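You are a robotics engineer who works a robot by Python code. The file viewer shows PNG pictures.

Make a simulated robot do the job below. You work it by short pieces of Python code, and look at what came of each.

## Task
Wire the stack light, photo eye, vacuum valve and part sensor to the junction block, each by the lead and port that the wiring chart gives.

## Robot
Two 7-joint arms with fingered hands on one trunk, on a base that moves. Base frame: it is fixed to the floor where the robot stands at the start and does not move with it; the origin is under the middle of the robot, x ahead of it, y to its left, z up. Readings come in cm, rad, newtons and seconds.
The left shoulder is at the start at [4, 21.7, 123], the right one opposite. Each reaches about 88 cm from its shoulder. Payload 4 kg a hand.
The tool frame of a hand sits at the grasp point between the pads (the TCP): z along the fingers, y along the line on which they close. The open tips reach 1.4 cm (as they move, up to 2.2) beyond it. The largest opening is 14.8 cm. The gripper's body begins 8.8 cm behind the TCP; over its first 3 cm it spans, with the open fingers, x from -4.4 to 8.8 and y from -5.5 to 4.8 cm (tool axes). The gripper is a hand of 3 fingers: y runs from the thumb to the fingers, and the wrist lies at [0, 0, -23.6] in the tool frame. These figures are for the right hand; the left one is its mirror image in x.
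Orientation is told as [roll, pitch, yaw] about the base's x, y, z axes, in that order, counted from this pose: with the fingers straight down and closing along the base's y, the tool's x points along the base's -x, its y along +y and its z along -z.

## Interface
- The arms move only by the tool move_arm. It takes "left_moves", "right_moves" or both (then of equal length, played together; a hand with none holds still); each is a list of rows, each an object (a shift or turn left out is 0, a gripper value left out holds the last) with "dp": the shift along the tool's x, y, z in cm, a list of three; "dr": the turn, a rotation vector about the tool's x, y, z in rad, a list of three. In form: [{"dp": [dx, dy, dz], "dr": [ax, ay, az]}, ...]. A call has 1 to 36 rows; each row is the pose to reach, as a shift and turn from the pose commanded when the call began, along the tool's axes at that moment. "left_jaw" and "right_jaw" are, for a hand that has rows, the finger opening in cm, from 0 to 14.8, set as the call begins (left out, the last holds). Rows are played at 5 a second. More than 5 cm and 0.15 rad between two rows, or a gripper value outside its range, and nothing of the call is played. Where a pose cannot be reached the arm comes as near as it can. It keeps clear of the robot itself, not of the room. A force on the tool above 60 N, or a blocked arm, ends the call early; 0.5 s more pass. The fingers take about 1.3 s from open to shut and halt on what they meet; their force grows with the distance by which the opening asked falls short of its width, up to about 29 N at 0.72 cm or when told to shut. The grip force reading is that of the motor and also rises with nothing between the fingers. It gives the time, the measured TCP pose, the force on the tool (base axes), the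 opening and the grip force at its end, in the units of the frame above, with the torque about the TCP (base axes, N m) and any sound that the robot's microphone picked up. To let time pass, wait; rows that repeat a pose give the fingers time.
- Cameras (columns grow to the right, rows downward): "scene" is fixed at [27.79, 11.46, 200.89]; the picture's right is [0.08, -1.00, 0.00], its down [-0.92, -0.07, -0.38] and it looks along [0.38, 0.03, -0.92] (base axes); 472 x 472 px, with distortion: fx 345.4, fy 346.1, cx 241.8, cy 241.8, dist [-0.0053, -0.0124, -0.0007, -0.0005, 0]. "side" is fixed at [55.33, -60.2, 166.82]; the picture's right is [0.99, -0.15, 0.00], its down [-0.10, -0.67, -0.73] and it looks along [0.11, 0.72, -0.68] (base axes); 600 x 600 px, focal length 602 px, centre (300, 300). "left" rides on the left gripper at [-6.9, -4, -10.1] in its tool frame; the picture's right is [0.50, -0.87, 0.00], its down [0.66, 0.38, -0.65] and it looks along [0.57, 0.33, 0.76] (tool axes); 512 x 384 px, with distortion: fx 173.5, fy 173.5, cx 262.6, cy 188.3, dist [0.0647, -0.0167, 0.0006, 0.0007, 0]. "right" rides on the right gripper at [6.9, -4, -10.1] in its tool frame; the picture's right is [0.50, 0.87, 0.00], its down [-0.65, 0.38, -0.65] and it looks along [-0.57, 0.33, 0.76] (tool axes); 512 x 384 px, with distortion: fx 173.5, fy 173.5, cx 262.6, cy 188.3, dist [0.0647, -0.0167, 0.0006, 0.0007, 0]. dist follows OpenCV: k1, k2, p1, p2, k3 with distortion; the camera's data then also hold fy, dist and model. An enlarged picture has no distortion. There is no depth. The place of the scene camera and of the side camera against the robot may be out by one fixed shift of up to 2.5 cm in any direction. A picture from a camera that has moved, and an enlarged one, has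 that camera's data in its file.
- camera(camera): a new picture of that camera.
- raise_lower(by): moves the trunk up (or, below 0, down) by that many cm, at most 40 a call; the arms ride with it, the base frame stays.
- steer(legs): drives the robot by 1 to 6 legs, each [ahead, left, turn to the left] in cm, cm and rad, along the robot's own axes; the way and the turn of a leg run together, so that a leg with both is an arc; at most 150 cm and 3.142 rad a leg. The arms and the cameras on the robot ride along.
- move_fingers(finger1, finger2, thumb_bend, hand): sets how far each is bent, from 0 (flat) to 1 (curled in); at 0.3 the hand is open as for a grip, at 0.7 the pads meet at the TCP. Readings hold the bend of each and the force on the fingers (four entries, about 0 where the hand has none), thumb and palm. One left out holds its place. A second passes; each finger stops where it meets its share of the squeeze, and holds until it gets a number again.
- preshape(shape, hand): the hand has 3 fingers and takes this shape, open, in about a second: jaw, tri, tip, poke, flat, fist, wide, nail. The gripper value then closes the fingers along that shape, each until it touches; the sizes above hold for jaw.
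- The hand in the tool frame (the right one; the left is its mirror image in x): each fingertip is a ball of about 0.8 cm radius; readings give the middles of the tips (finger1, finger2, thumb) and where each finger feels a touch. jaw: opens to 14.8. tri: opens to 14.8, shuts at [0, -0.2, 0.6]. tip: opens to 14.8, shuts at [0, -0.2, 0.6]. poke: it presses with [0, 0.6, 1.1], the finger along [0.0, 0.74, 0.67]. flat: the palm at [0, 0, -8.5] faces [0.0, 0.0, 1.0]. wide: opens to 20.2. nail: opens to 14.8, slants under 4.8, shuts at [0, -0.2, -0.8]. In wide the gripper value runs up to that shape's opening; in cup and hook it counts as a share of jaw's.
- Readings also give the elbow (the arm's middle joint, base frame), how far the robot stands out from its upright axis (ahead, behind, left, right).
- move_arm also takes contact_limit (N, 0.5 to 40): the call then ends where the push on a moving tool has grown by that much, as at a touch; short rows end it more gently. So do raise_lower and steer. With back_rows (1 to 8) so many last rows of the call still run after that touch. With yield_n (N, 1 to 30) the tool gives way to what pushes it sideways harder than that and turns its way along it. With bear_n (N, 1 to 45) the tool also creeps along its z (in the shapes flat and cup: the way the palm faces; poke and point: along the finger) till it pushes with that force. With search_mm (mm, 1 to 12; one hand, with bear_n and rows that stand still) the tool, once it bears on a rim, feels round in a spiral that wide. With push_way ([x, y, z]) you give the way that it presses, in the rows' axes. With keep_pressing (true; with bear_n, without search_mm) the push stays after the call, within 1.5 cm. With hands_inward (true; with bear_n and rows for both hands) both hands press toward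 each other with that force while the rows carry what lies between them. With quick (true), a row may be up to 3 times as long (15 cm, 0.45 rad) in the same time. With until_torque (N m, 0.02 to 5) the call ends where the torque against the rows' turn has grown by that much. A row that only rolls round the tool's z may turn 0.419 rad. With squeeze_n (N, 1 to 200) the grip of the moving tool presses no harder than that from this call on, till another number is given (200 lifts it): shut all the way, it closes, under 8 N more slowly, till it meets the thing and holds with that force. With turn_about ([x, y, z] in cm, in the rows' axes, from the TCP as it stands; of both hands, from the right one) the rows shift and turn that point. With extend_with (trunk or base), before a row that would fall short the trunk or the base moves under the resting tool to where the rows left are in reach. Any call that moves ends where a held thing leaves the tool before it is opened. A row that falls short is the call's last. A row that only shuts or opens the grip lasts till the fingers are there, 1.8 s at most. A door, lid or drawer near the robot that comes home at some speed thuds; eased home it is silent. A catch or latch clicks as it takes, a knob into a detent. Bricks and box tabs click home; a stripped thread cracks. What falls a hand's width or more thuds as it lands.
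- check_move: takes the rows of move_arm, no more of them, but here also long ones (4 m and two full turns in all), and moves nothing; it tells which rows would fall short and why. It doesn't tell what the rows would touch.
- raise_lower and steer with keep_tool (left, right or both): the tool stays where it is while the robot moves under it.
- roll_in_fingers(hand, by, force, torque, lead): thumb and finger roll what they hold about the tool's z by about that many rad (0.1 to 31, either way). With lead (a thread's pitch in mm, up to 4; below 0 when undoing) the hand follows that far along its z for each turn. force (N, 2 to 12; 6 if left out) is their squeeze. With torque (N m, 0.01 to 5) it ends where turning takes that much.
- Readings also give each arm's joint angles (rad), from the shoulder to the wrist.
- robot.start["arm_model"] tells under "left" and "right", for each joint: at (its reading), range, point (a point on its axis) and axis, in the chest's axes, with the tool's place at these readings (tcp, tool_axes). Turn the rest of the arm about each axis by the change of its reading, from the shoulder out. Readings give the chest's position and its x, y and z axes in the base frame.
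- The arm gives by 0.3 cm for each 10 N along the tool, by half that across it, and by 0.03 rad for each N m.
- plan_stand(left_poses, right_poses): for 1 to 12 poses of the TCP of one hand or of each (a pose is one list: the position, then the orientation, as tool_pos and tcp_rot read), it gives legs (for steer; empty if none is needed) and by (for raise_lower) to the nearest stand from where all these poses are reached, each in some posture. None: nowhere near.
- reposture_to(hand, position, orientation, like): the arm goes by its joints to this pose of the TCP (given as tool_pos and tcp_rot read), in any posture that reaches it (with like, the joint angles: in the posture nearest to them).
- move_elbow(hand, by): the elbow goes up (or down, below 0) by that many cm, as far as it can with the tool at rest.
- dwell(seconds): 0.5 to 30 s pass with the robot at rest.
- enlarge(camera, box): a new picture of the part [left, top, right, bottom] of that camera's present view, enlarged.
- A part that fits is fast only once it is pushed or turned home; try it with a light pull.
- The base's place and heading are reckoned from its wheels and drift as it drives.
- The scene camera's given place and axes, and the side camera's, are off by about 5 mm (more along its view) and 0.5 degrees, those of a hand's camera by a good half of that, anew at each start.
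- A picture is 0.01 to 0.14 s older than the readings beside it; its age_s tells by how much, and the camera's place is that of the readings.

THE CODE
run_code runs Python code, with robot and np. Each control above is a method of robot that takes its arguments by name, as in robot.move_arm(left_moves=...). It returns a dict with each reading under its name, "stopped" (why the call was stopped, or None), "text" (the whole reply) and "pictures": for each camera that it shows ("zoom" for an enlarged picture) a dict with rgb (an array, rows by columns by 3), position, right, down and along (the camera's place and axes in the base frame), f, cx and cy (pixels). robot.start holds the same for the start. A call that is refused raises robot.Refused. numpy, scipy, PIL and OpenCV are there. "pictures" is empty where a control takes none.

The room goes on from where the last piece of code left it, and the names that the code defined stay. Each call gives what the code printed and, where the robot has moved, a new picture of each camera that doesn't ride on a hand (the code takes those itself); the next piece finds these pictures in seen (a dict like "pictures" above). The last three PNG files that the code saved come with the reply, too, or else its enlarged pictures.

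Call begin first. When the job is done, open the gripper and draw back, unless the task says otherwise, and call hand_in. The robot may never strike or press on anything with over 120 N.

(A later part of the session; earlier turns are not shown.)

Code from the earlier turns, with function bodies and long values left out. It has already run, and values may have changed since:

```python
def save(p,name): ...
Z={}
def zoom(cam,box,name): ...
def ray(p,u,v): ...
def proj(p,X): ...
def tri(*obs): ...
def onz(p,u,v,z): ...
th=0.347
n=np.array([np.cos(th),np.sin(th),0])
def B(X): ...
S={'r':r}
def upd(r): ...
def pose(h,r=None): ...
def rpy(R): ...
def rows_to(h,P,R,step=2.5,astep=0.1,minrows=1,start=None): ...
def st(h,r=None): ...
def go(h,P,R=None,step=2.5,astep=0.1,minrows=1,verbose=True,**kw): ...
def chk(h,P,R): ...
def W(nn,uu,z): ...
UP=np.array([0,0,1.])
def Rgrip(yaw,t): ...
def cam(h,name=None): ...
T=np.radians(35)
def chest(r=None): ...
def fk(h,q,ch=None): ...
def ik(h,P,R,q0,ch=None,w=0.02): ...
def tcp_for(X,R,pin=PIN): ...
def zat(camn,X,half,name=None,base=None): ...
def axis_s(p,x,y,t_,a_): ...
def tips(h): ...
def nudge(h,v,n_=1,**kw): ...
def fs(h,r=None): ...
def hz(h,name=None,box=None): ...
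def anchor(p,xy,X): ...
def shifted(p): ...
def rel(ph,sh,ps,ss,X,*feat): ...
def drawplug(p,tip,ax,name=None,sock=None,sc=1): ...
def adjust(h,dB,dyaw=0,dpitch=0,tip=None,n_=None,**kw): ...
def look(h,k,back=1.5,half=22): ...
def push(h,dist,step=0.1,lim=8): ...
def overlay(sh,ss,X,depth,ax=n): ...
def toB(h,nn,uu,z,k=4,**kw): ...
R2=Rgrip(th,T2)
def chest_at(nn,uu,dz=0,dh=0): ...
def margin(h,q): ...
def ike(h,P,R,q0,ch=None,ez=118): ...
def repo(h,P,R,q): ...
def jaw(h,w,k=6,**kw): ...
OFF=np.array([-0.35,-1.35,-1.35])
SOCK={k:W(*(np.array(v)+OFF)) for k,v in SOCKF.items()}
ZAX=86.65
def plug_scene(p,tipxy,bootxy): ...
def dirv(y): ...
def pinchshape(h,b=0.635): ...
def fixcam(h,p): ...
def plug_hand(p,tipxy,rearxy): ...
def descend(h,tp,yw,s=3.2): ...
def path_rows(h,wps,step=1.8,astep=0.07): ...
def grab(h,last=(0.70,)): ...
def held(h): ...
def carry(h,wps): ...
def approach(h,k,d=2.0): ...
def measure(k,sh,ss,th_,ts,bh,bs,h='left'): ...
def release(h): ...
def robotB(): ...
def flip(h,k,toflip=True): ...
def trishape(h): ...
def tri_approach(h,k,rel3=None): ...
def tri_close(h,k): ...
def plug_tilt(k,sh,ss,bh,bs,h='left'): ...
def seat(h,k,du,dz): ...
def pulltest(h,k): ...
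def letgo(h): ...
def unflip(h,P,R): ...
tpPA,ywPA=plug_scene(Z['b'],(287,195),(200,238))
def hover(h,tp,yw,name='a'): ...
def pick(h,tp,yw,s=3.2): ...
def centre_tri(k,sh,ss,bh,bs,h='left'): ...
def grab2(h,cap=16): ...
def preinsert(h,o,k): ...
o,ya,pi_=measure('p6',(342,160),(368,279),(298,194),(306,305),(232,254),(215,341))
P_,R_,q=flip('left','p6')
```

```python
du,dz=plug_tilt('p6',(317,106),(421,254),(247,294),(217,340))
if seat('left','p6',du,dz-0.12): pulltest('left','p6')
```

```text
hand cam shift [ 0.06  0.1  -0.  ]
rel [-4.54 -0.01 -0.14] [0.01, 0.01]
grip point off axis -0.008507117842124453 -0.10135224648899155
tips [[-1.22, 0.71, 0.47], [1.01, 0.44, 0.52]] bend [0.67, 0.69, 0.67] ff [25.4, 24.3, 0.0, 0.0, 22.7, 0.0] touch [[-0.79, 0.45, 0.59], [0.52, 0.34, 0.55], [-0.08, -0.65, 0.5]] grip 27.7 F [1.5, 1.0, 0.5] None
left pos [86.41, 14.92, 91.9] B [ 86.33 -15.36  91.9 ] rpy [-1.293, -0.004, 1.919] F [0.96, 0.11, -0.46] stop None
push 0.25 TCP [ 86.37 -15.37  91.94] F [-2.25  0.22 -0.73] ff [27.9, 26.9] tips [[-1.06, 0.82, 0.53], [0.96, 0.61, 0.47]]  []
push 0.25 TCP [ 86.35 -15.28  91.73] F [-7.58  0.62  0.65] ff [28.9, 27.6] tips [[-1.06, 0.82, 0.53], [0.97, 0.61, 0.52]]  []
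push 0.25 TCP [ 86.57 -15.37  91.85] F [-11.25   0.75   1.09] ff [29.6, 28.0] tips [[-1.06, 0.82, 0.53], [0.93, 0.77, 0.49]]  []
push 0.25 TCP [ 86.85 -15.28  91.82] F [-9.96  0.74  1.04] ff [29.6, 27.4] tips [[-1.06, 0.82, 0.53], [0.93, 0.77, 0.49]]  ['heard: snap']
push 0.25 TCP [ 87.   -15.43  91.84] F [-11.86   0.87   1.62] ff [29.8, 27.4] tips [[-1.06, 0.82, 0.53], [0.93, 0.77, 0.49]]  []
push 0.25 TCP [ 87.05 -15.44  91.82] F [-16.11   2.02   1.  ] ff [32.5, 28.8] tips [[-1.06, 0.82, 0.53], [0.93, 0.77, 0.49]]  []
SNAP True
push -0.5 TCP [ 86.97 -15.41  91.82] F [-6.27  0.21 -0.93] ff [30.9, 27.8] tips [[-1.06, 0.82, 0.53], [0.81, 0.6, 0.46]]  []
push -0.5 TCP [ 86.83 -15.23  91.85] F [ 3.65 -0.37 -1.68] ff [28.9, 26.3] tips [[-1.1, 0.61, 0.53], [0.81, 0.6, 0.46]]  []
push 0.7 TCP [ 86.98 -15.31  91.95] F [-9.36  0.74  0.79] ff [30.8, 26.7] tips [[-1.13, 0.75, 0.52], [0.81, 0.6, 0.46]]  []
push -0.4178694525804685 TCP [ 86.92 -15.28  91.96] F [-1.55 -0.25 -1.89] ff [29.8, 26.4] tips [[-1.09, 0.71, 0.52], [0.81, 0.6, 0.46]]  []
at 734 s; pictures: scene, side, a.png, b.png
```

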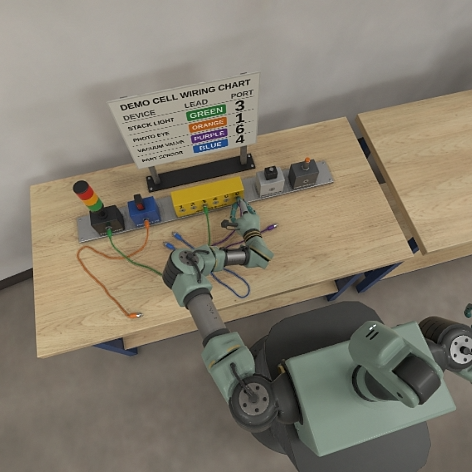

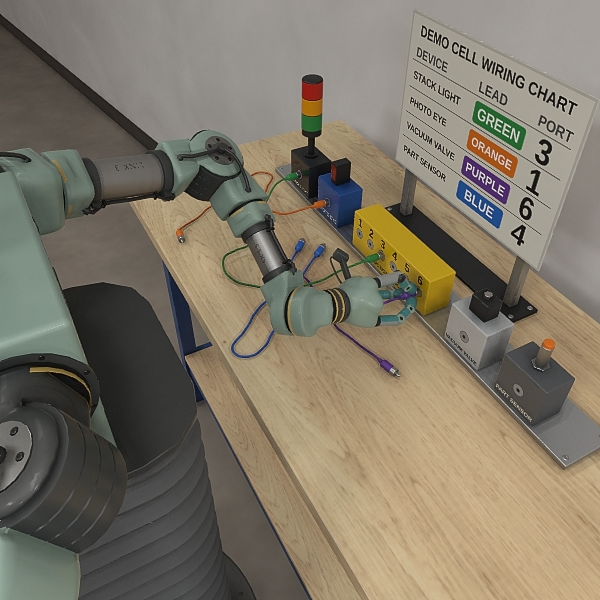

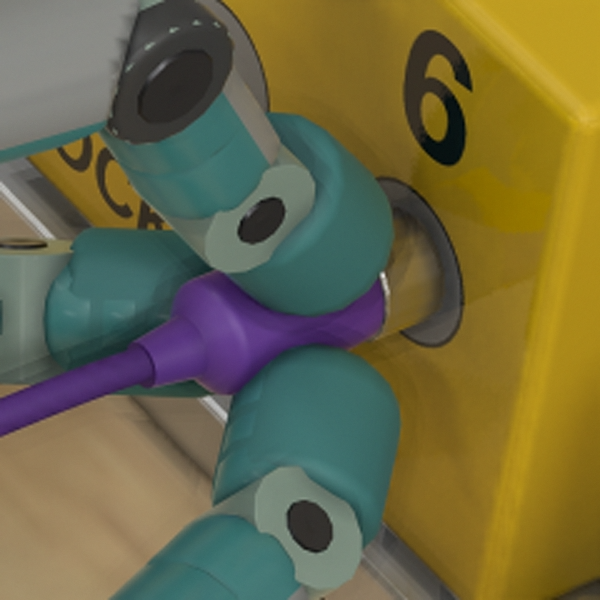

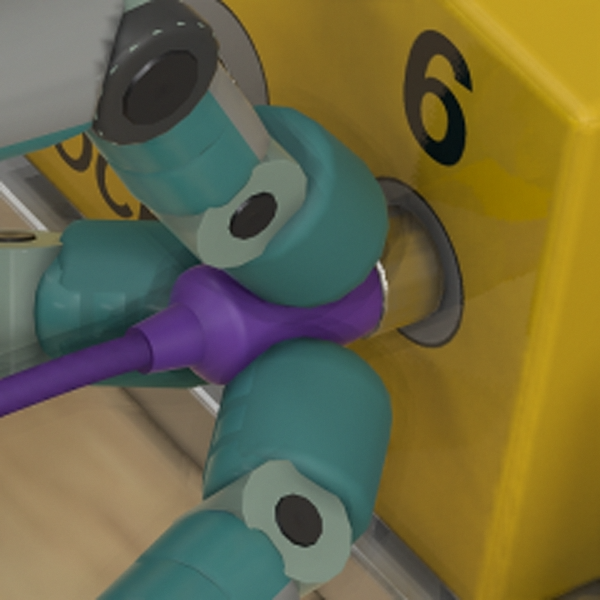

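```python
letgo('left')
go('left',W(70,-12,110),Rgrip(th,0.75))
zat('side',SOCK['p6']-2*n-W(*OFF),20,'c')
pinchshape('left',0.64)
unflip('left',W(68,-10,111),Rgrip(th-1.1,T))
g=zoom('scene',[240,200,300,260],'b')
hover('left',tpPA,ywPA)
```

```text
left pos [86.02, 14.98, 96.81] B [ 85.99 -15.17  96.81] rpy [-1.294, -0.003, 1.922] F [-0.5, -1.0, 0.0] stop None
left pos [69.91, 12.39, 110.16] B [ 69.96 -12.12 110.16] rpy [-0.745, -0.002, 1.913] F [-0.4, -1.0, 0.0] stop None
   err [-0.    0.13 -0.16] 0.007
[[-1.74, 0.98, 0.67], [1.58, 0.86, 0.55], [0.08, 3.0, -3.8]]
[ 1.55  0.93 -1.31  2.11 -1.9   1.39 -0.3 ] 0.0 [ 48.95  26.03 124.08]
left pos [67.36, 13.83, 110.98] B [ 68.05  -9.9  110.98] rpy [-0.607, 0.004, 0.818] F [0.3, 0.2, 0.4] stop None
[1.581, 0.932, -1.318, 2.119, -1.885, 1.401, -0.293] [ 49.5   26.23 124.11]
left pos [78.66, 6.9, 92.32] B [ 76.32 -20.26  92.32] rpy [-0.621, -0.004, 0.561] F [-0.4, -0.2, -0.2] stop None
   err [-0.    0.08 -0.15] 0.013
[1.262, 0.553, -1.447, 1.595, -1.908, 1.117, -0.714] [ 56.1   15.09 113.53]
at 756 s; pictures: scene, side, c.png, b.png, a.png
```

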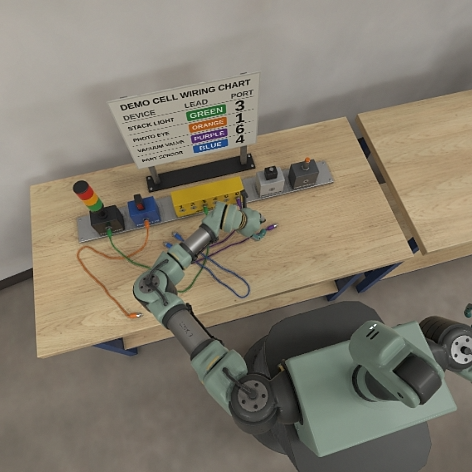

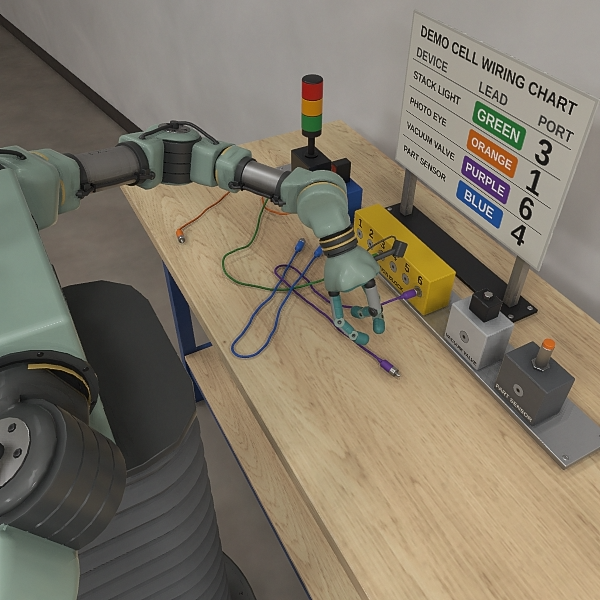

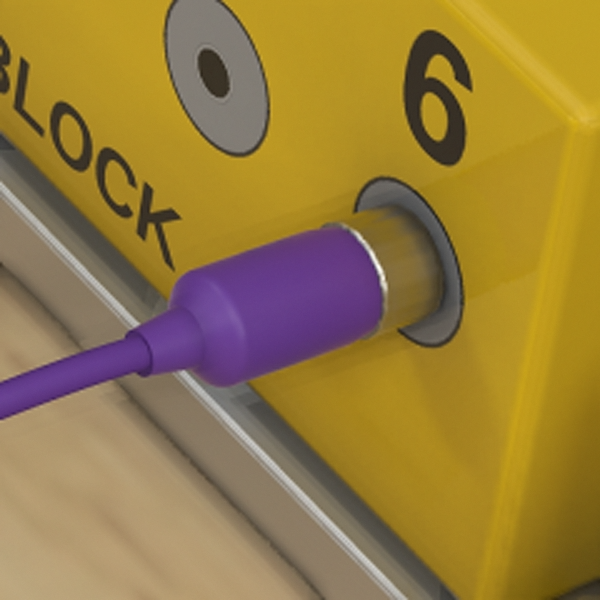

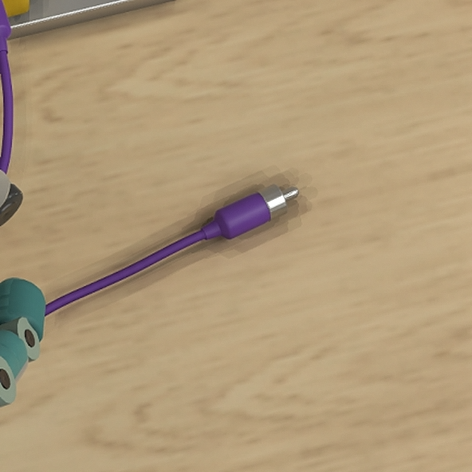

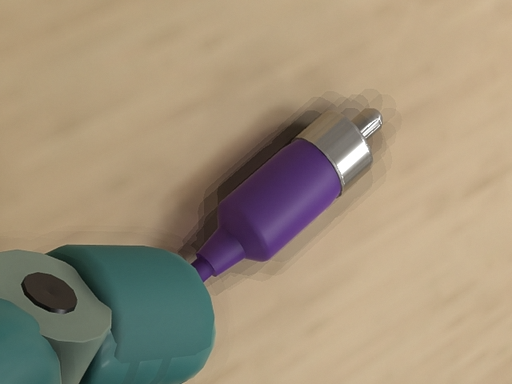

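```python
tp,yw=plug_hand(Z['a'],(373,119),(243.5,232))
G=descend('left',tp,yw)
if not S['r']['stopped']: grab2('left')
```

```text
tip [ 77.72 -26.75  86.65] len 3.76 yaw rel -1.378
left pos [80.77, 3.63, 88.55] B [ 77.19 -24.05  88.55] rpy [-0.612, 0.002, 0.537] F [-1.1, 0.9, -0.3] stop None
   err [-0.02  0.04  0.02] 0.004
left pos [80.92, 3.56, 88.01] B [ 77.31 -24.17  88.01] rpy [-0.612, 0.002, 0.537] F [0.4, 0.3, 2.1] stop stopped in row 11 (left hand): the force on the tool changed by as much as was asked; the commanded pose now lies on the row's line, as far along as the tool got
tips [[-1.53, 0.77, 0.51], [1.5, 0.91, 0.59]] bend [0.65, 0.65, 1.0] ff [0.7, 1.9, 0.0, 0.1, 0.0, 0.0] touch [[-0.89, 1.09, 1.17], [1.02, 1.14, 1.28], None] grip 1.2 F [0.4, 0.3, 2.1] stopped in row 11 (left hand): the force on the tool changed by as much as was asked; the commanded pose now lies on the row's line, as far along as the tool got
tips [[-1.47, 0.75, 0.61], [1.35, 0.72, 0.68]] bend [0.65, 0.66, 1.0] ff [2.8, 2.2, 0.1, 0.0, 0.1, 0.1] touch [[-0.87, 0.91, 0.95], [0.85, 0.81, 1.04], None] grip 2.6 F [-0.6, 1.3, 1.9] None
left pos [80.63, 3.64, 88.02] B [ 77.06 -24.    88.02] rpy [-0.612, 0.002, 0.535] F [-0.06, -0.06, 0.34] stop None
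tips [[-1.43, 0.8, 0.7], [1.35, 0.72, 0.68]] bend [0.65, 0.66, 1.0] ff [1.2, 1.2, 0.0, 0.0, 0.0, 0.0] touch [[-0.84, 0.74, 0.63], [0.75, 0.69, 0.72], None] grip 1.0 F [-0.3, -0.1, -0.9] None
tips [[-1.35, 0.54, 0.77], [1.34, 0.52, 0.77]] bend [0.65, 0.66, 1.0] ff [4.5, 3.5, 0.1, 0.1, 0.0, 0.1] touch [[-0.92, 0.81, 1.21], [0.67, 0.61, 0.87], None] grip 4.2 F [-0.7, 0.0, 2.0] None
tips [[-1.43, 0.55, 0.83], [1.19, 0.31, 0.74]] bend [0.66, 0.67, 1.0] ff [5.4, 6.0, 0.1, 0.0, 0.0, 0.0] touch [[-0.74, 0.59, 1.01], [0.7, 0.37, 0.8], None] grip 5.8 F [0.4, 1.4, -0.8] None
left pos [80.72, 3.72, 87.89] B [ 77.17 -23.95  87.89] rpy [-0.612, 0.002, 0.535] F [-0.02, 0.04, 0.09] stop None
tips [[-1.43, 0.55, 0.83], [1.19, 0.31, 0.74]] bend [0.66, 0.67, 1.0] ff [5.4, 6.0, 0.0, 0.0, 0.1, 0.0] touch [[-0.75, 0.64, 0.95], [0.63, 0.44, 0.74], None] grip 5.8 F [0.0, 1.2, 0.2] None
at 777 s; pictures: scene, side, a.png
```

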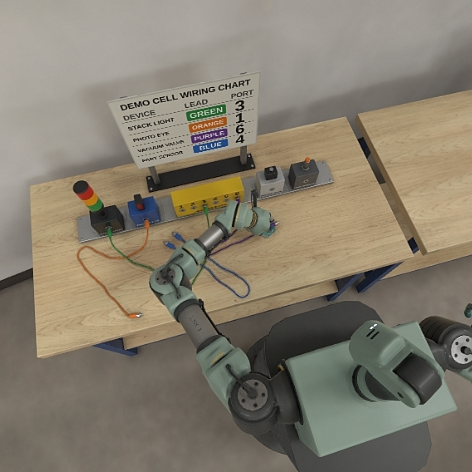

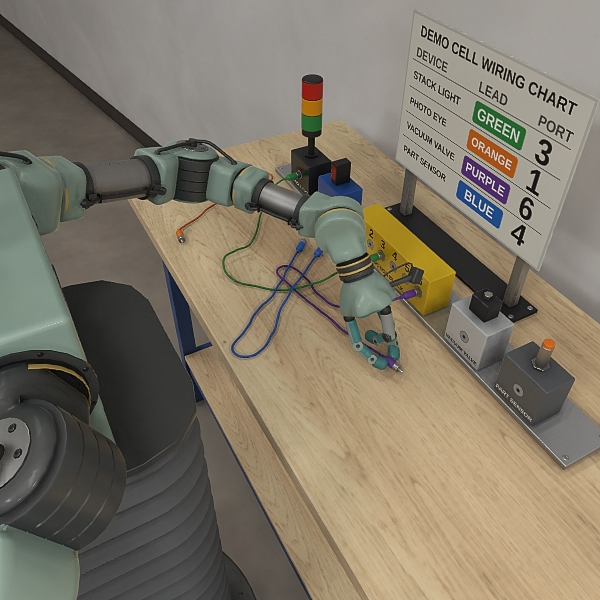

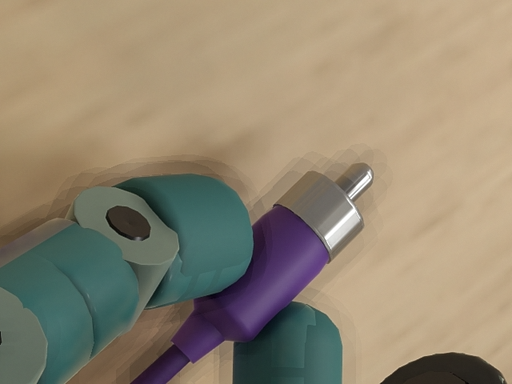

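```python
carry('left',[(W(77,-24,93.5),pose('left')[1]),(W(79,-26,94),Rgrip(th-0.7,T))])
r=upd(robot.move_elbow(hand='left',by=9));print(r['left_joint angles'])
approach('left','vac')
```

```text
left pos [80.55, 3.45, 93.36] B [ 76.92 -24.15  93.36] rpy [-0.612, 0.001, 0.535] F [-0.4, 1.5, -0.5] stop None
   err [0.02 0.17 0.14] 0.001
tips [[-1.43, 0.55, 0.83], [1.19, 0.31, 0.74]] bend [0.66, 0.67, 1.0] ff [5.4, 5.8, 0.1, 0.1, 0.0, 0.0] touch [[-0.79, 0.67, 0.99], [0.6, 0.39, 0.87], None] grip 5.6 F [-0.4, 1.5, -0.5] None
left pos [83.3, 2.58, 93.92] B [ 79.21 -25.9   93.92] rpy [-0.618, 0.001, 1.216] F [0.4, -0.9, -0.3] stop None
   err [-0.17 -0.16  0.08] 0.007
tips [[-1.43, 0.55, 0.83], [1.09, 0.25, 0.73]] bend [0.66, 0.68, 1.0] ff [5.5, 5.8, 0.0, 0.1, 0.0, 0.0] touch [[-0.79, 0.6, 0.96], [0.6, 0.41, 0.81], None] grip 5.7 F [0.4, -0.9, -0.3] None
[1.548, 0.346, -1.873, 1.71, -2.396, 0.967, 0.677]
left pos [86.5, 1.6, 93.47] B [ 81.89 -27.91  93.47] rpy [-0.577, 0.005, 1.916] F [-0.6, 0.1, -0.3] stop None
   err [ 0.15  0.06 -0.17] 0.008
tips [[-1.29, 0.37, 0.77], [1.09, 0.37, 0.72]] bend [0.66, 0.67, 1.0] ff [5.5, 5.1, 0.0, 0.1, 0.1, 0.0] touch [[-0.77, 0.61, 0.88], [0.56, 0.48, 0.93], None] grip 5.0 F [-0.6, 0.1, -0.3] None
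left pos [89.06, 2.57, 92.13] B [ 84.63 -27.87  92.13] rpy [-0.566, -0.001, 1.917] F [-0.5, 0.0, -0.6] stop None
   err [-0.06 -0.06  0.17] 0.005
tips [[-1.29, 0.37, 0.77], [1.01, 0.39, 0.71]] bend [0.66, 0.67, 1.0] ff [5.5, 5.2, 0.0, 0.0, 0.0, 0.0] touch [[-0.83, 0.58, 0.91], [0.64, 0.45, 1.05], None] grip 5.1 F [-0.5, 0.0, -0.6] None
[1.501, 0.038, -1.845, 1.333, -2.571, 1.403, 1.101]
at 788 s; pictures: scene, side, a.png, b.png
```

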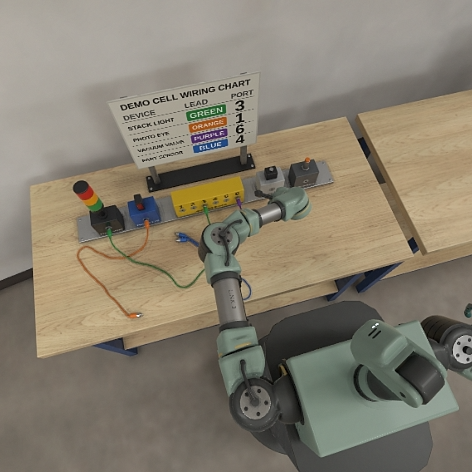

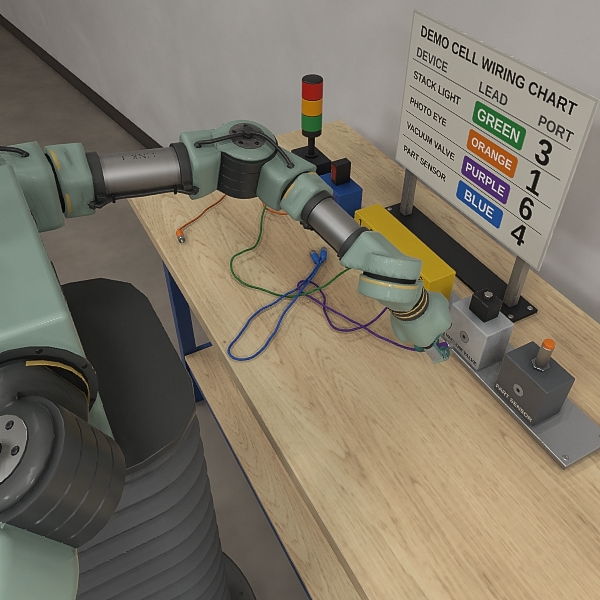

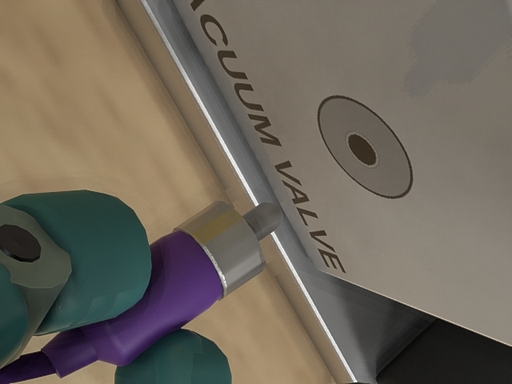

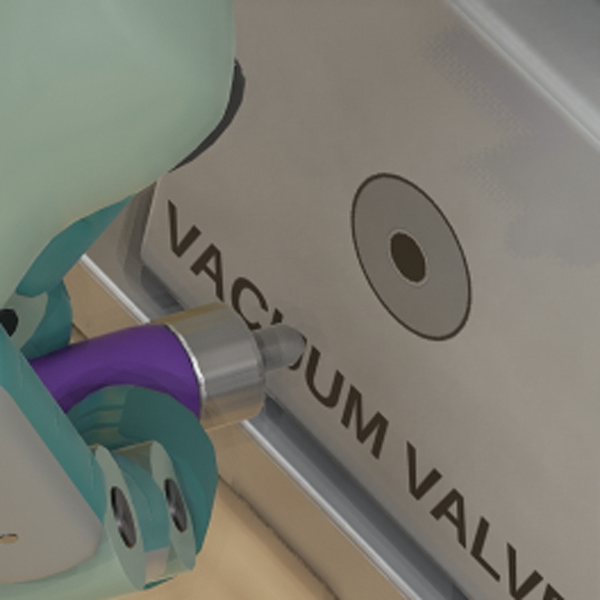

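```python
o,ya,pi_=measure('vac',(362,149),(408,257),(268,216),(285,346),(200,263.5),(179,377))
adjust('left',(-1.0-o[0],-o[1],-o[2]),-0.8*ya,-0.8*(pi_+0.02));st('left')
look('left','vac')
```

```text
hand cam shift [ 0.14  0.21 -0.05]
rel [-1.89 -0.09 -0.58] [0.01, 0.01]
rel [-3.42  0.12 -0.58] [0.04, 0.04]
len 1.54 yaw -0.137 pitch -0.003
left pos [89.99, 2.48, 92.85] B [ 85.47 -28.27  92.85] rpy [-0.556, -0.007, 2.027] F [-0.2, 0.5, -0.1] stop None
at 789 s; pictures: scene, side, d.png, a.png, b.png
```

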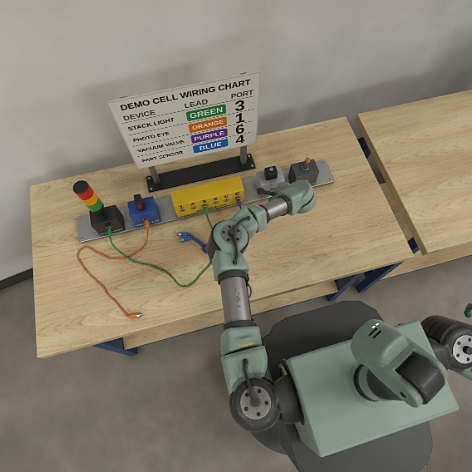

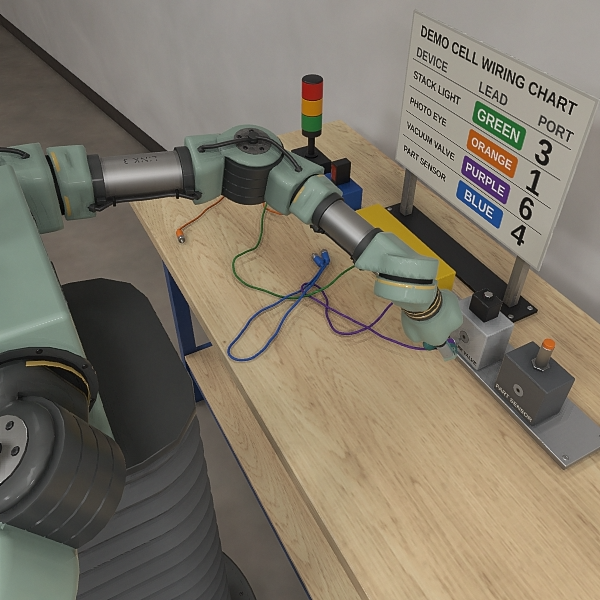

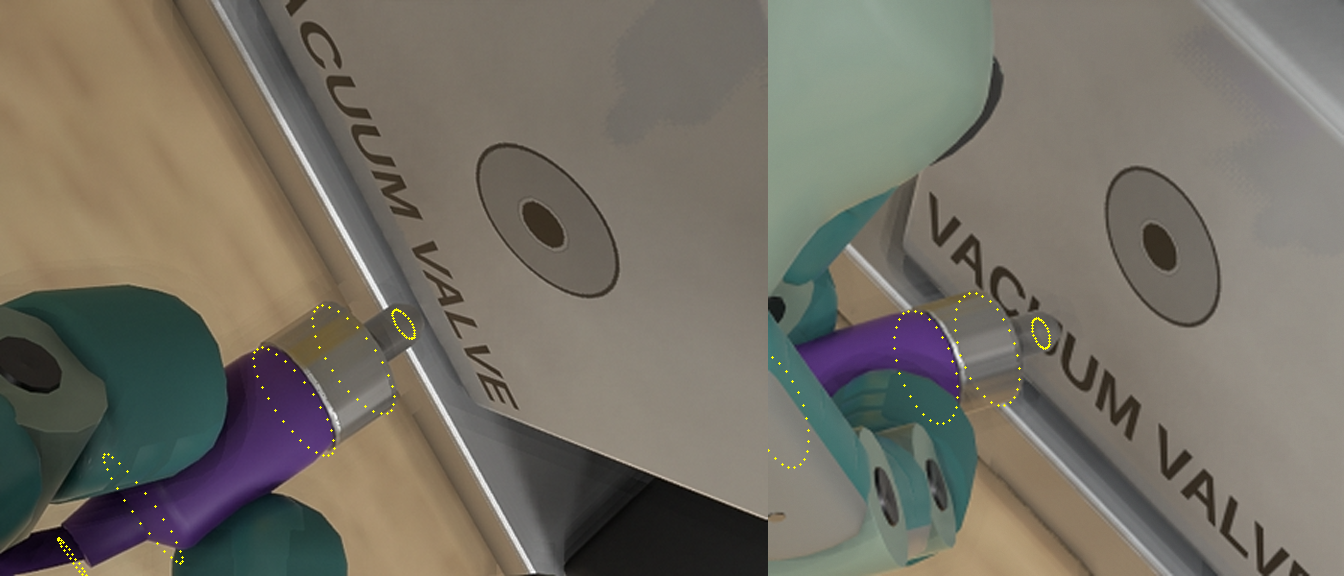

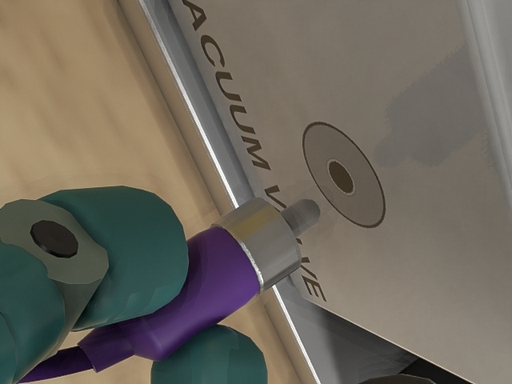

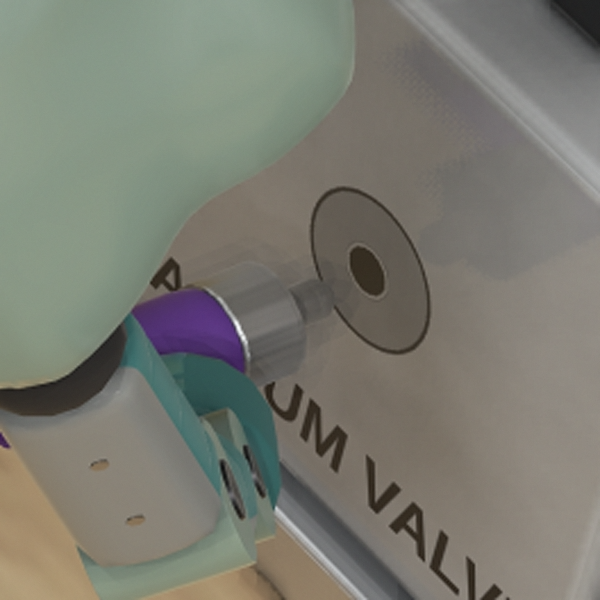

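```python
o,ya,pi_=measure('vac',(341,176),(367,271),(307,211),(317,298),(237,259),(211,341))
preinsert('left',o,'vac')
```

```text
hand cam shift [ 0.11  0.15 -0.02]
rel [-0.93 -0.13  0.09] [0.01, 0.01]
rel [-2.54 -0.08  0.09] [0.01, 0.01]
len 1.61 yaw -0.032 pitch 0.002
push 0.35 TCP [ 86.38 -28.1   92.82] F [-0.08 -0.55 -0.13] ff [0.0, 0.1] tips [[-0.7, 0.23, 0.49], [0.61, 0.41, 0.55]] stopped in row 3 (left hand):  []
push 0.35 TCP [ 86.62 -28.12  92.76] F [0.11 0.09 0.31] ff [0.1, 0.0] tips [[-0.59, 0.26, 0.49], [0.61, 0.41, 0.55]]  []
push 0.25 TCP [ 86.73 -27.97  92.87] F [ 0.13  0.08 -0.27] ff [0.1, 0.1] tips [[-0.59, 0.26, 0.49], [0.61, 0.41, 0.55]]  []
push 0.25 TCP [ 87.21 -28.08  92.8 ] F [-0.39 -0.1  -0.13] ff [0.1, 0.0] tips [[-0.59, 0.26, 0.49], [0.61, 0.41, 0.55]]  []
push 0.25 TCP [ 87.38 -28.05  92.91] F [-0.19 -0.36  0.26] ff [0.0, 0.0] tips [[-0.59, 0.26, 0.49], [0.61, 0.41, 0.55]]  []
push 0.25 TCP [ 87.54 -28.16  92.84] F [-0.02  0.15 -0.35] ff [0.1, 0.0] tips [[-0.59, 0.26, 0.49], [0.61, 0.41, 0.55]]  []
push 0.25 TCP [ 87.83 -28.03  92.79] F [-0.    0.22  0.12] ff [0.0, 0.0] tips [[-0.59, 0.26, 0.49], [0.61, 0.41, 0.55]]  []
at 801 s; pictures: scene, side, d.png, a.png, b.png
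```

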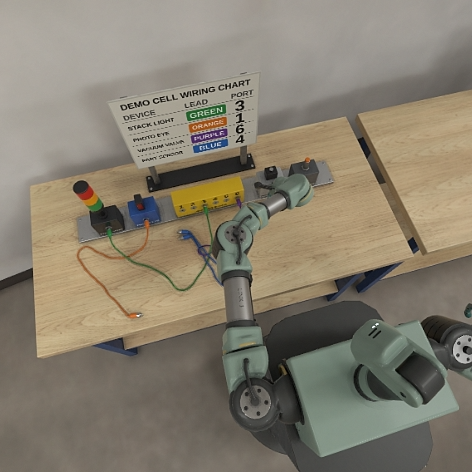

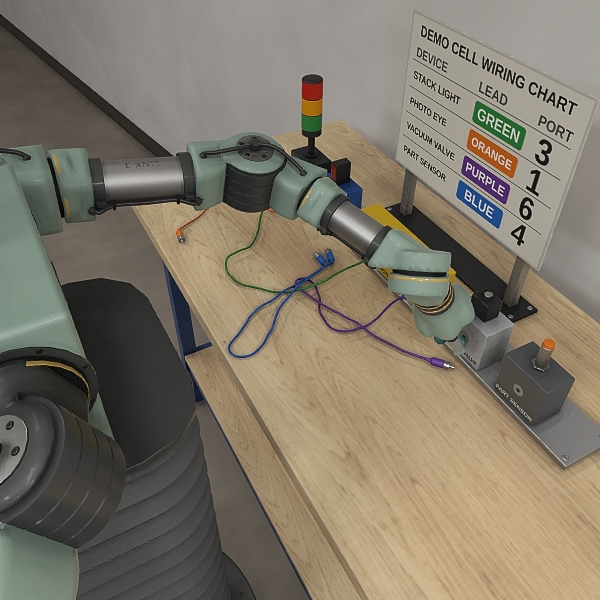

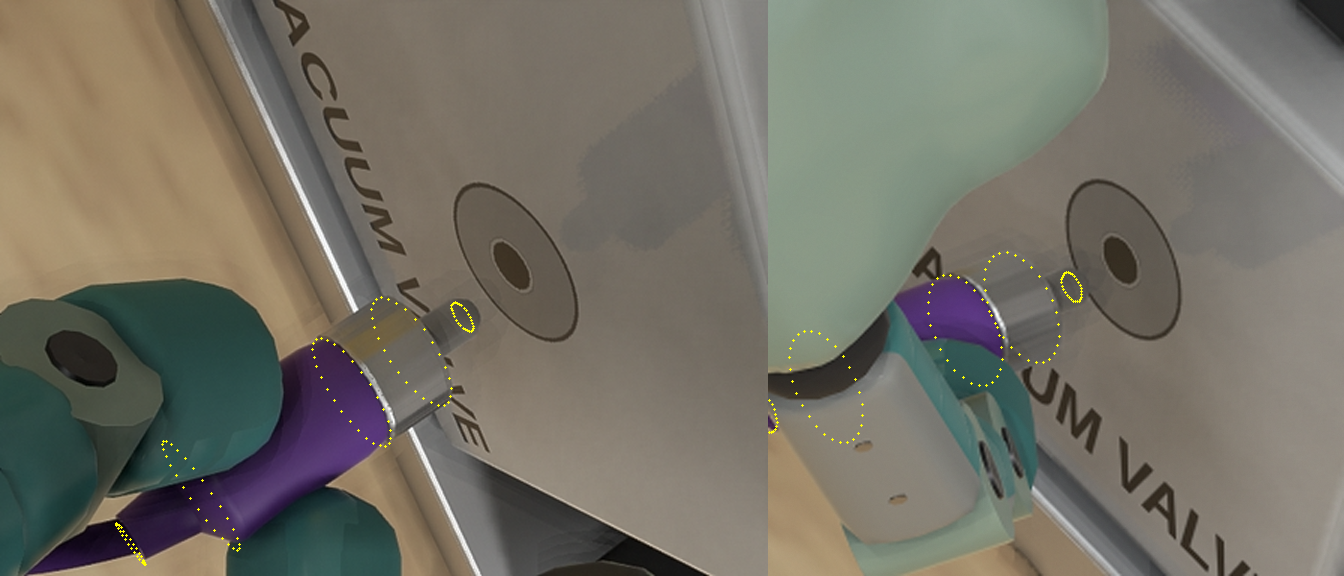

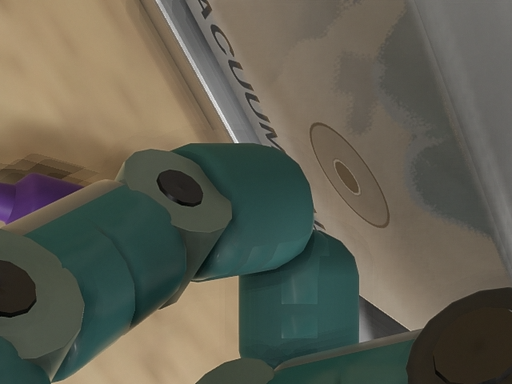

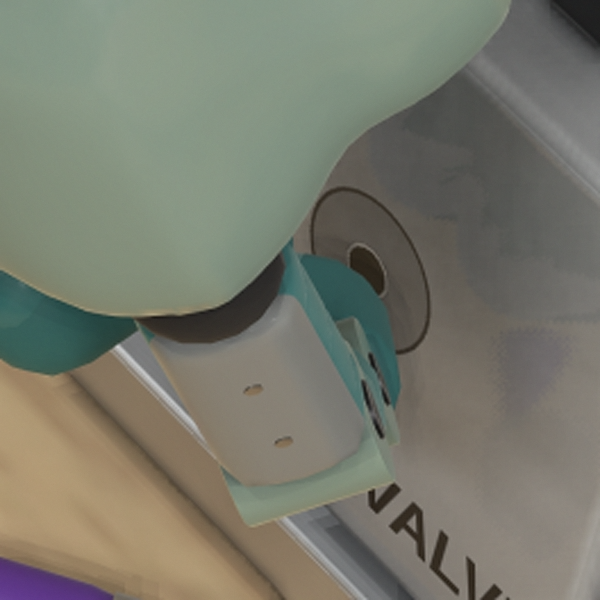

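```python
nudge('left',-n*5+UP*4,5)
upd(robot.move_fingers(finger1=0.64,finger2=0.64,hand='left'))
go('left',W(70,-10,108),Rgrip(th-0.7,T))
zoom('scene',[245,180,305,240],'b');zoom('side',[260,230,480,450],'c')
```

```text
left pos [69.14, 14.48, 107.92] B [ 69.94  -9.9  107.92] rpy [-0.61, -0.002, 1.221] F [-0.4, -0.1, 0.3] stop None
   err [ 0.09 -0.08  0.08] 0.004
at 807 s; pictures: scene, side, b.png, c.png
```

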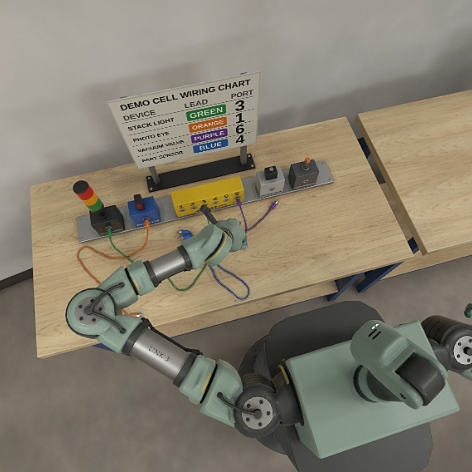

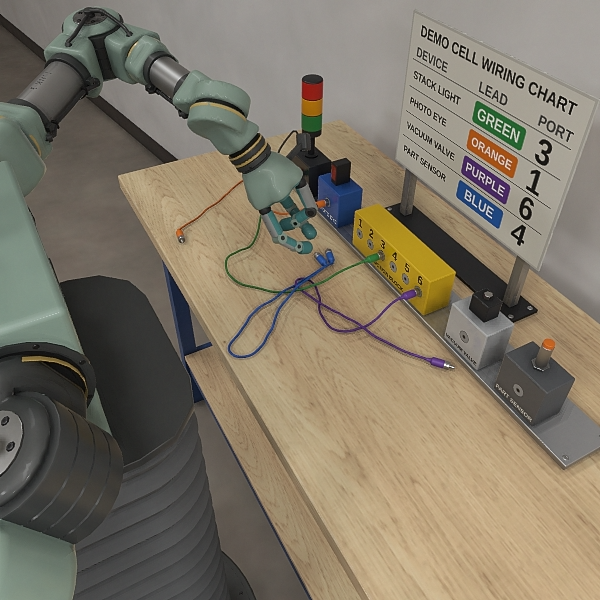

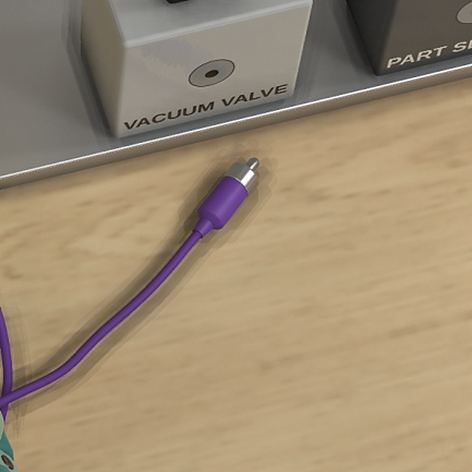

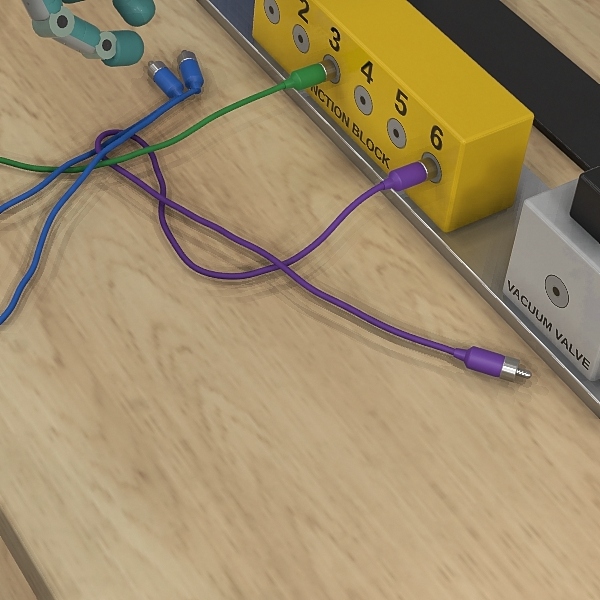

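```python
tpPA,ywPA=plug_scene(Z['b'],(253,163),(199,232))
go('left',W(74,6,101),Rgrip(th-0.3,0.35))
Z['a']=fixcam('left',zat('left',W(77,3,86.5),60,'a'))
go('left',W(64,-22,108),Rgrip(th-0.7,T))
zoom('scene',[160,205,250,295],'b');zoom('side',[270,230,360,320],'c')
```

```text
tip [ 87.05 -29.57  86.65] len 4.53 yaw rel -0.899
left pos [67.81, 30.77, 101.04] B [ 74.23   5.88 101.04] rpy [-0.348, 0.006, 1.615] F [0.5, -0.1, -0.3] stop None
   err [-0.26  0.04 -0.04] 0.007
left pos [67.53, 1.06, 107.88] B [ 63.87 -21.97 107.88] rpy [-0.608, -0.005, 1.219] F [0.0, 0.0, 0.6] stop None
   err [0.14 0.02 0.12] 0.006
at 813 s; pictures: scene, side, a.png, b.png, c.png
```

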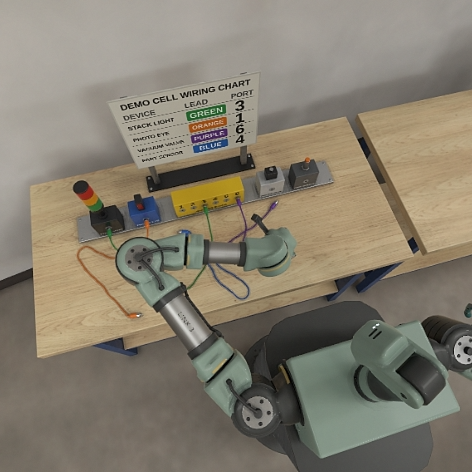

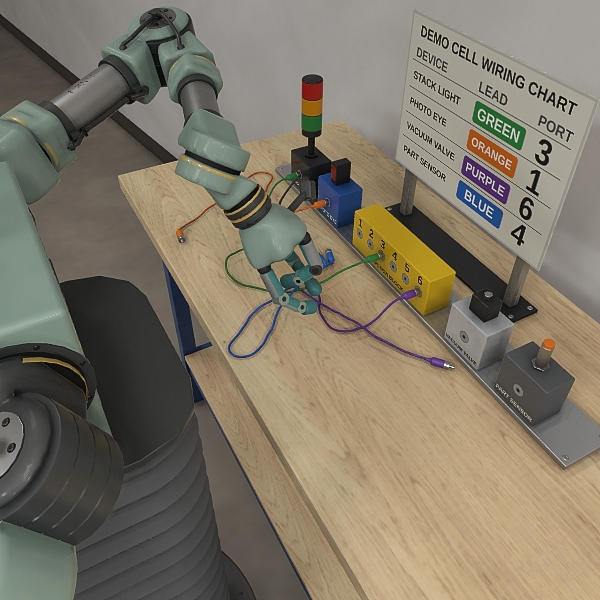

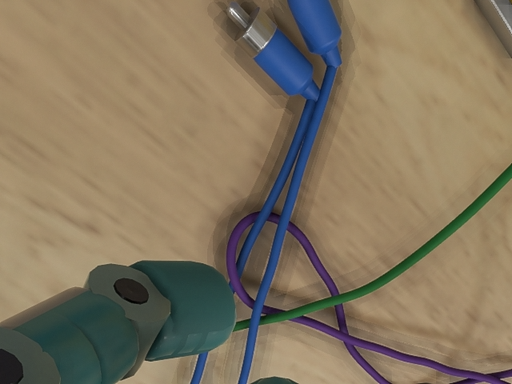

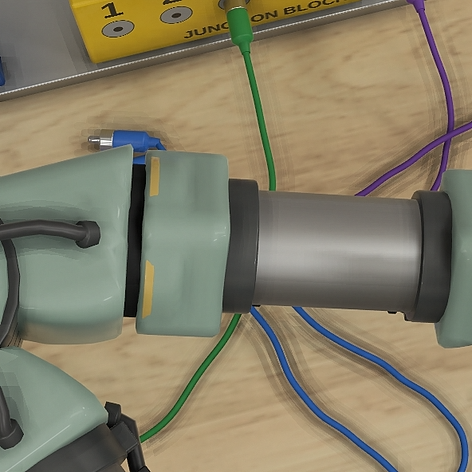

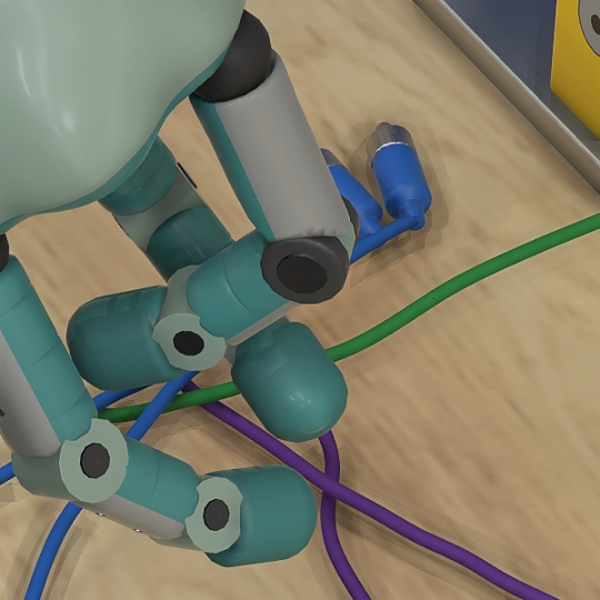

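```python
tb1,yb1=plug_hand(Z['a'],(234,13),(295.5,77.5))
print('b2 rear',B(onz(Z['a'],326,41,ZAX)),'boot',B(onz(Z['a'],334,66,ZAX)),'b1 rear',B(onz(Z['a'],295.5,77.5,ZAX)))
tb2,yb2=plug_scene(Z['b'],(92,141),(160,143))
print('hook',B(onz(Z['a'],262,217,86.2)),'green x',B(onz(Z['a'],258,320,86.4)))
q=np.array([1.41,0.42,-1.71,1.57,1.22,-1.4,-1.39])
for nm,P_,R_ in [('p4',W(86,-7,92.6),Rgrip(th,T)),('a',W(80,0,95),Rgrip(th+0.6,T)),('b',W(78,5,95),Rgrip(th+1.2,T)),('pick',W(79,6,88),Rgrip(th+1.65,T))]:
    q,e,el=ike('left',P_,R_,q);print(nm,q,round(e,2),B(el),round(margin('left',q).min(),2))
q=np.array([1.41,0.42,-1.71,1.57,1.22,-1.4,-1.39])
for nm,P_,R_ in [('sens',W(86,-41,92.6),Rgrip(th,T)),('steep',W(86,-41,92),R2),('pick',W(82,7,88),Rgrip(th+1.35,T))]:
    q,e,el=ike('left',P_,R_,q,ch=chest_at(21,-35));print(nm,q,round(e,2),B(el),round(margin('left',q).min(),2))
```

```text
tip [81.37  8.47 86.65] len 3.39 yaw rel 1.573
b2 rear [83.21  4.97 86.65] boot [82.8   4.07 86.65] b1 rear [81.37  5.09 86.65]
tip [84.51  8.58 86.65] len 4.64 yaw rel 1.268
hook [76.13  2.31 86.2 ] green x [72.03 -0.84 86.4 ]
p4 [ 1.39  0.56 -1.68  1.61  1.19 -1.33 -1.51] 0.0 [ 56.85  15.38 117.81] 0.89
a [ 1.38  0.61 -1.62  1.8   1.43 -1.96 -0.68] 0.0 [ 56.02  16.91 118.03] 0.71
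b [ 1.41  0.55 -1.63  1.61  1.8  -2.3  -0.06] 0.0 [ 57.21  14.97 118.61] 0.56
pick [ 1.41  0.36 -1.87  1.13  1.89 -2.05  0.04] 0.0 [ 59.65   8.53 117.66] 0.69
sens [ 1.43  0.01 -1.74  1.25  1.3  -1.46 -1.29] 0.0 [ 61.32 -16.06 117.7 ] 0.41
steep [ 1.42 -0.1  -2.24  1.41  0.68 -1.69 -0.4 ] 0.0 [ 60.6  -19.31 115.89] 0.3
pick [ 1.41  0.63 -1.84  1.21  1.56 -1.76 -0.51] 0.0 [ 55.94   5.75 117.52] 0.73
at 813 s; pictures: none, as the robot has not moved
```

```python
P_=W(70,-4,110);R_=Rgrip(th,0.7)
go('left',P_,R_)
q,e,el=ike('left',P_,R_,np.array([1.5,0.6,-1.5,2.2,1.4,-2.0,-0.7]),ez=124);print(q,e)
repo('left',P_,R_,q)
go('left',W(76,2,103),Rgrip(th+0.8,T))
yw=th+1.57;R=Rgrip(yw,T);G=W(81.4,5.7,ZAX)
go('left',tcp_for(G+UP*9,R),R)
go('left',tcp_for(G+UP*5.5-dirv(yw)*2.5,R),R,step=1,contact_limit=3)
print(S['r']['left_joint angles'])
Z['a']=fixcam('left',zat('left',G+dirv(yw)*0.5+n,42,'a'));zat('side',G+W(2,-4,6),55,'b')
```

```text
left pos [67.43, 19.95, 109.9] B [ 70.2   -4.17 109.9 ] rpy [-0.701, 0.003, 1.918] F [0.1, -0.7, -1.0] stop None
   err [-0.24  0.09  0.1 ] 0.003
[ 1.56  0.83 -1.39  2.4   1.67 -2.04 -0.97] 0.0029316353532553405
left pos [67.28, 19.95, 110.02] B [ 70.05  -4.12 110.02] rpy [-0.699, 0.0, 1.92] F [-0.6, 1.6, -0.5] stop None
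[1.532, 0.829, -1.382, 2.41, 1.662, -2.061, -0.948] [ 51.53  23.44 124.39]
left pos [70.86, 27.78, 102.96] B [ 76.08   2.03 102.96] rpy [-0.612, 0.001, 2.717] F [0.1, -0.3, -0.3] stop None
   err [-0.07 -0.05  0.04] 0.002
left pos [74.17, 33.5, 96.82] B [81.14  6.28 96.82] rpy [-0.613, -0.007, -2.797] F [0.2, -0.7, 0.2] stop None
   err [ 0.3  -0.07 -0.15] 0.007
left pos [75.44, 31.06, 93.06] B [81.51  3.55 93.06] rpy [-0.611, 0.002, -2.798] F [0.3, -0.1, -0.1] stop None
   err [-0.12  0.02  0.11] 0.003
[1.45, 0.316, -1.777, 1.114, 1.915, -2.175, 0.012]
at 830 s; pictures: scene, side, a.png, b.png
```

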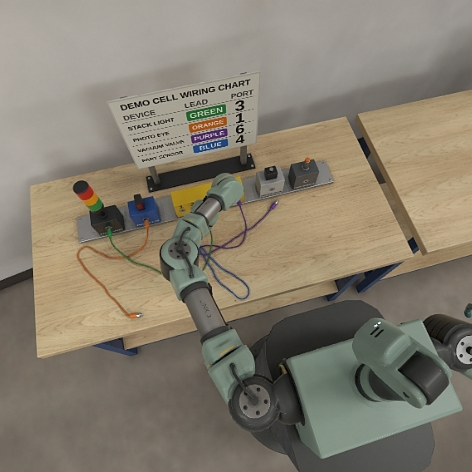

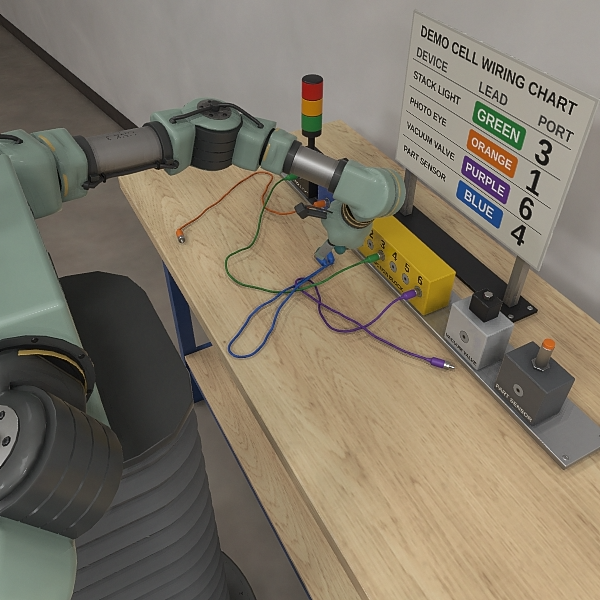

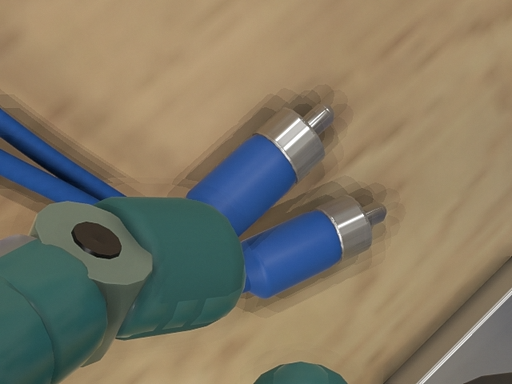

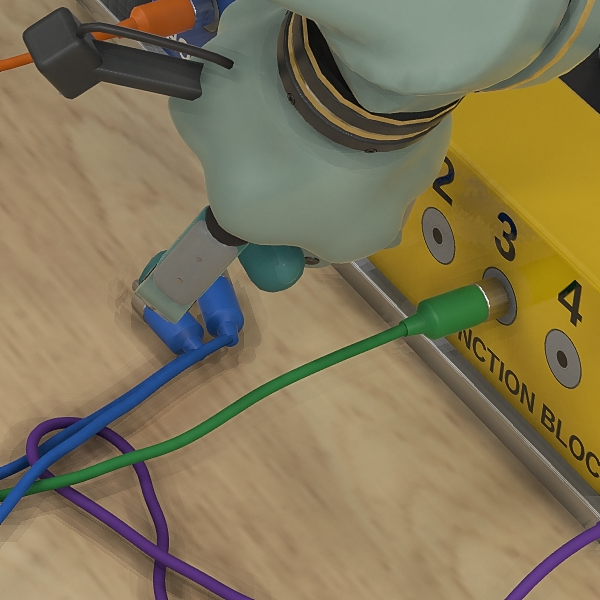

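```python
tb1,yb1=plug_hand(Z['a'],(326,114),(276,158))
tb2,yb2=plug_hand(Z['a'],(379,213),(253.5,269))
upd(robot.move_fingers(finger1=0.62,finger2=0.645,hand='left'))
yw=th+1.57;R=Rgrip(yw,T)
G=tb1-2.4*dirv(yb1)-n*0.1
go('left',tcp_for(G+UP*3,R),R,step=1.0,contact_limit=3)
go('left',tcp_for(G+UP*0.7,R),R,step=0.25,contact_limit=2);fs('left')
hz('left','a');zat('side',G+W(2,-4,6),55,'b')
```

```text
tip [81.61  8.59 86.65] len 1.64 yaw rel 1.555
tip [84.59  8.49 86.65] len 3.76 yaw rel 1.221
left pos [74.62, 33.9, 90.7] B [81.7  6.5 90.7] rpy [-0.611, 0.002, -2.798] F [-0.6, -1.0, -0.5] stop None
   err [-0.25  0.02 -0.03] 0.003
left pos [74.2, 33.96, 89.06] B [81.33  6.7  89.06] rpy [-0.612, 0.003, -2.789] F [-1.1, 0.5, 3.8] stop stopped in row 10 (left hand): the force on the tool changed by as much as was asked; the commanded pose now lies on the row's line, as far along as the tool got
   err [ 0.17 -0.04 -0.69] 0.007
tips [[-1.91, 1.3, 0.63], [1.74, 1.19, 0.7]] bend [0.62, 0.62, 1.0] ff [0.0, 3.4, 0.0, 0.0, 0.0, 0.0] touch [None, [2.36, 1.78, 0.9], None] grip 1.6 F [-1.1, 0.5, 3.8] stopped in row 10 (left hand): the force on the tool changed by as much as was asked; the commanded pose now lies on the row's line, as far along as the tool got
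at 836 s; pictures: scene, side, a.png, b.png
```

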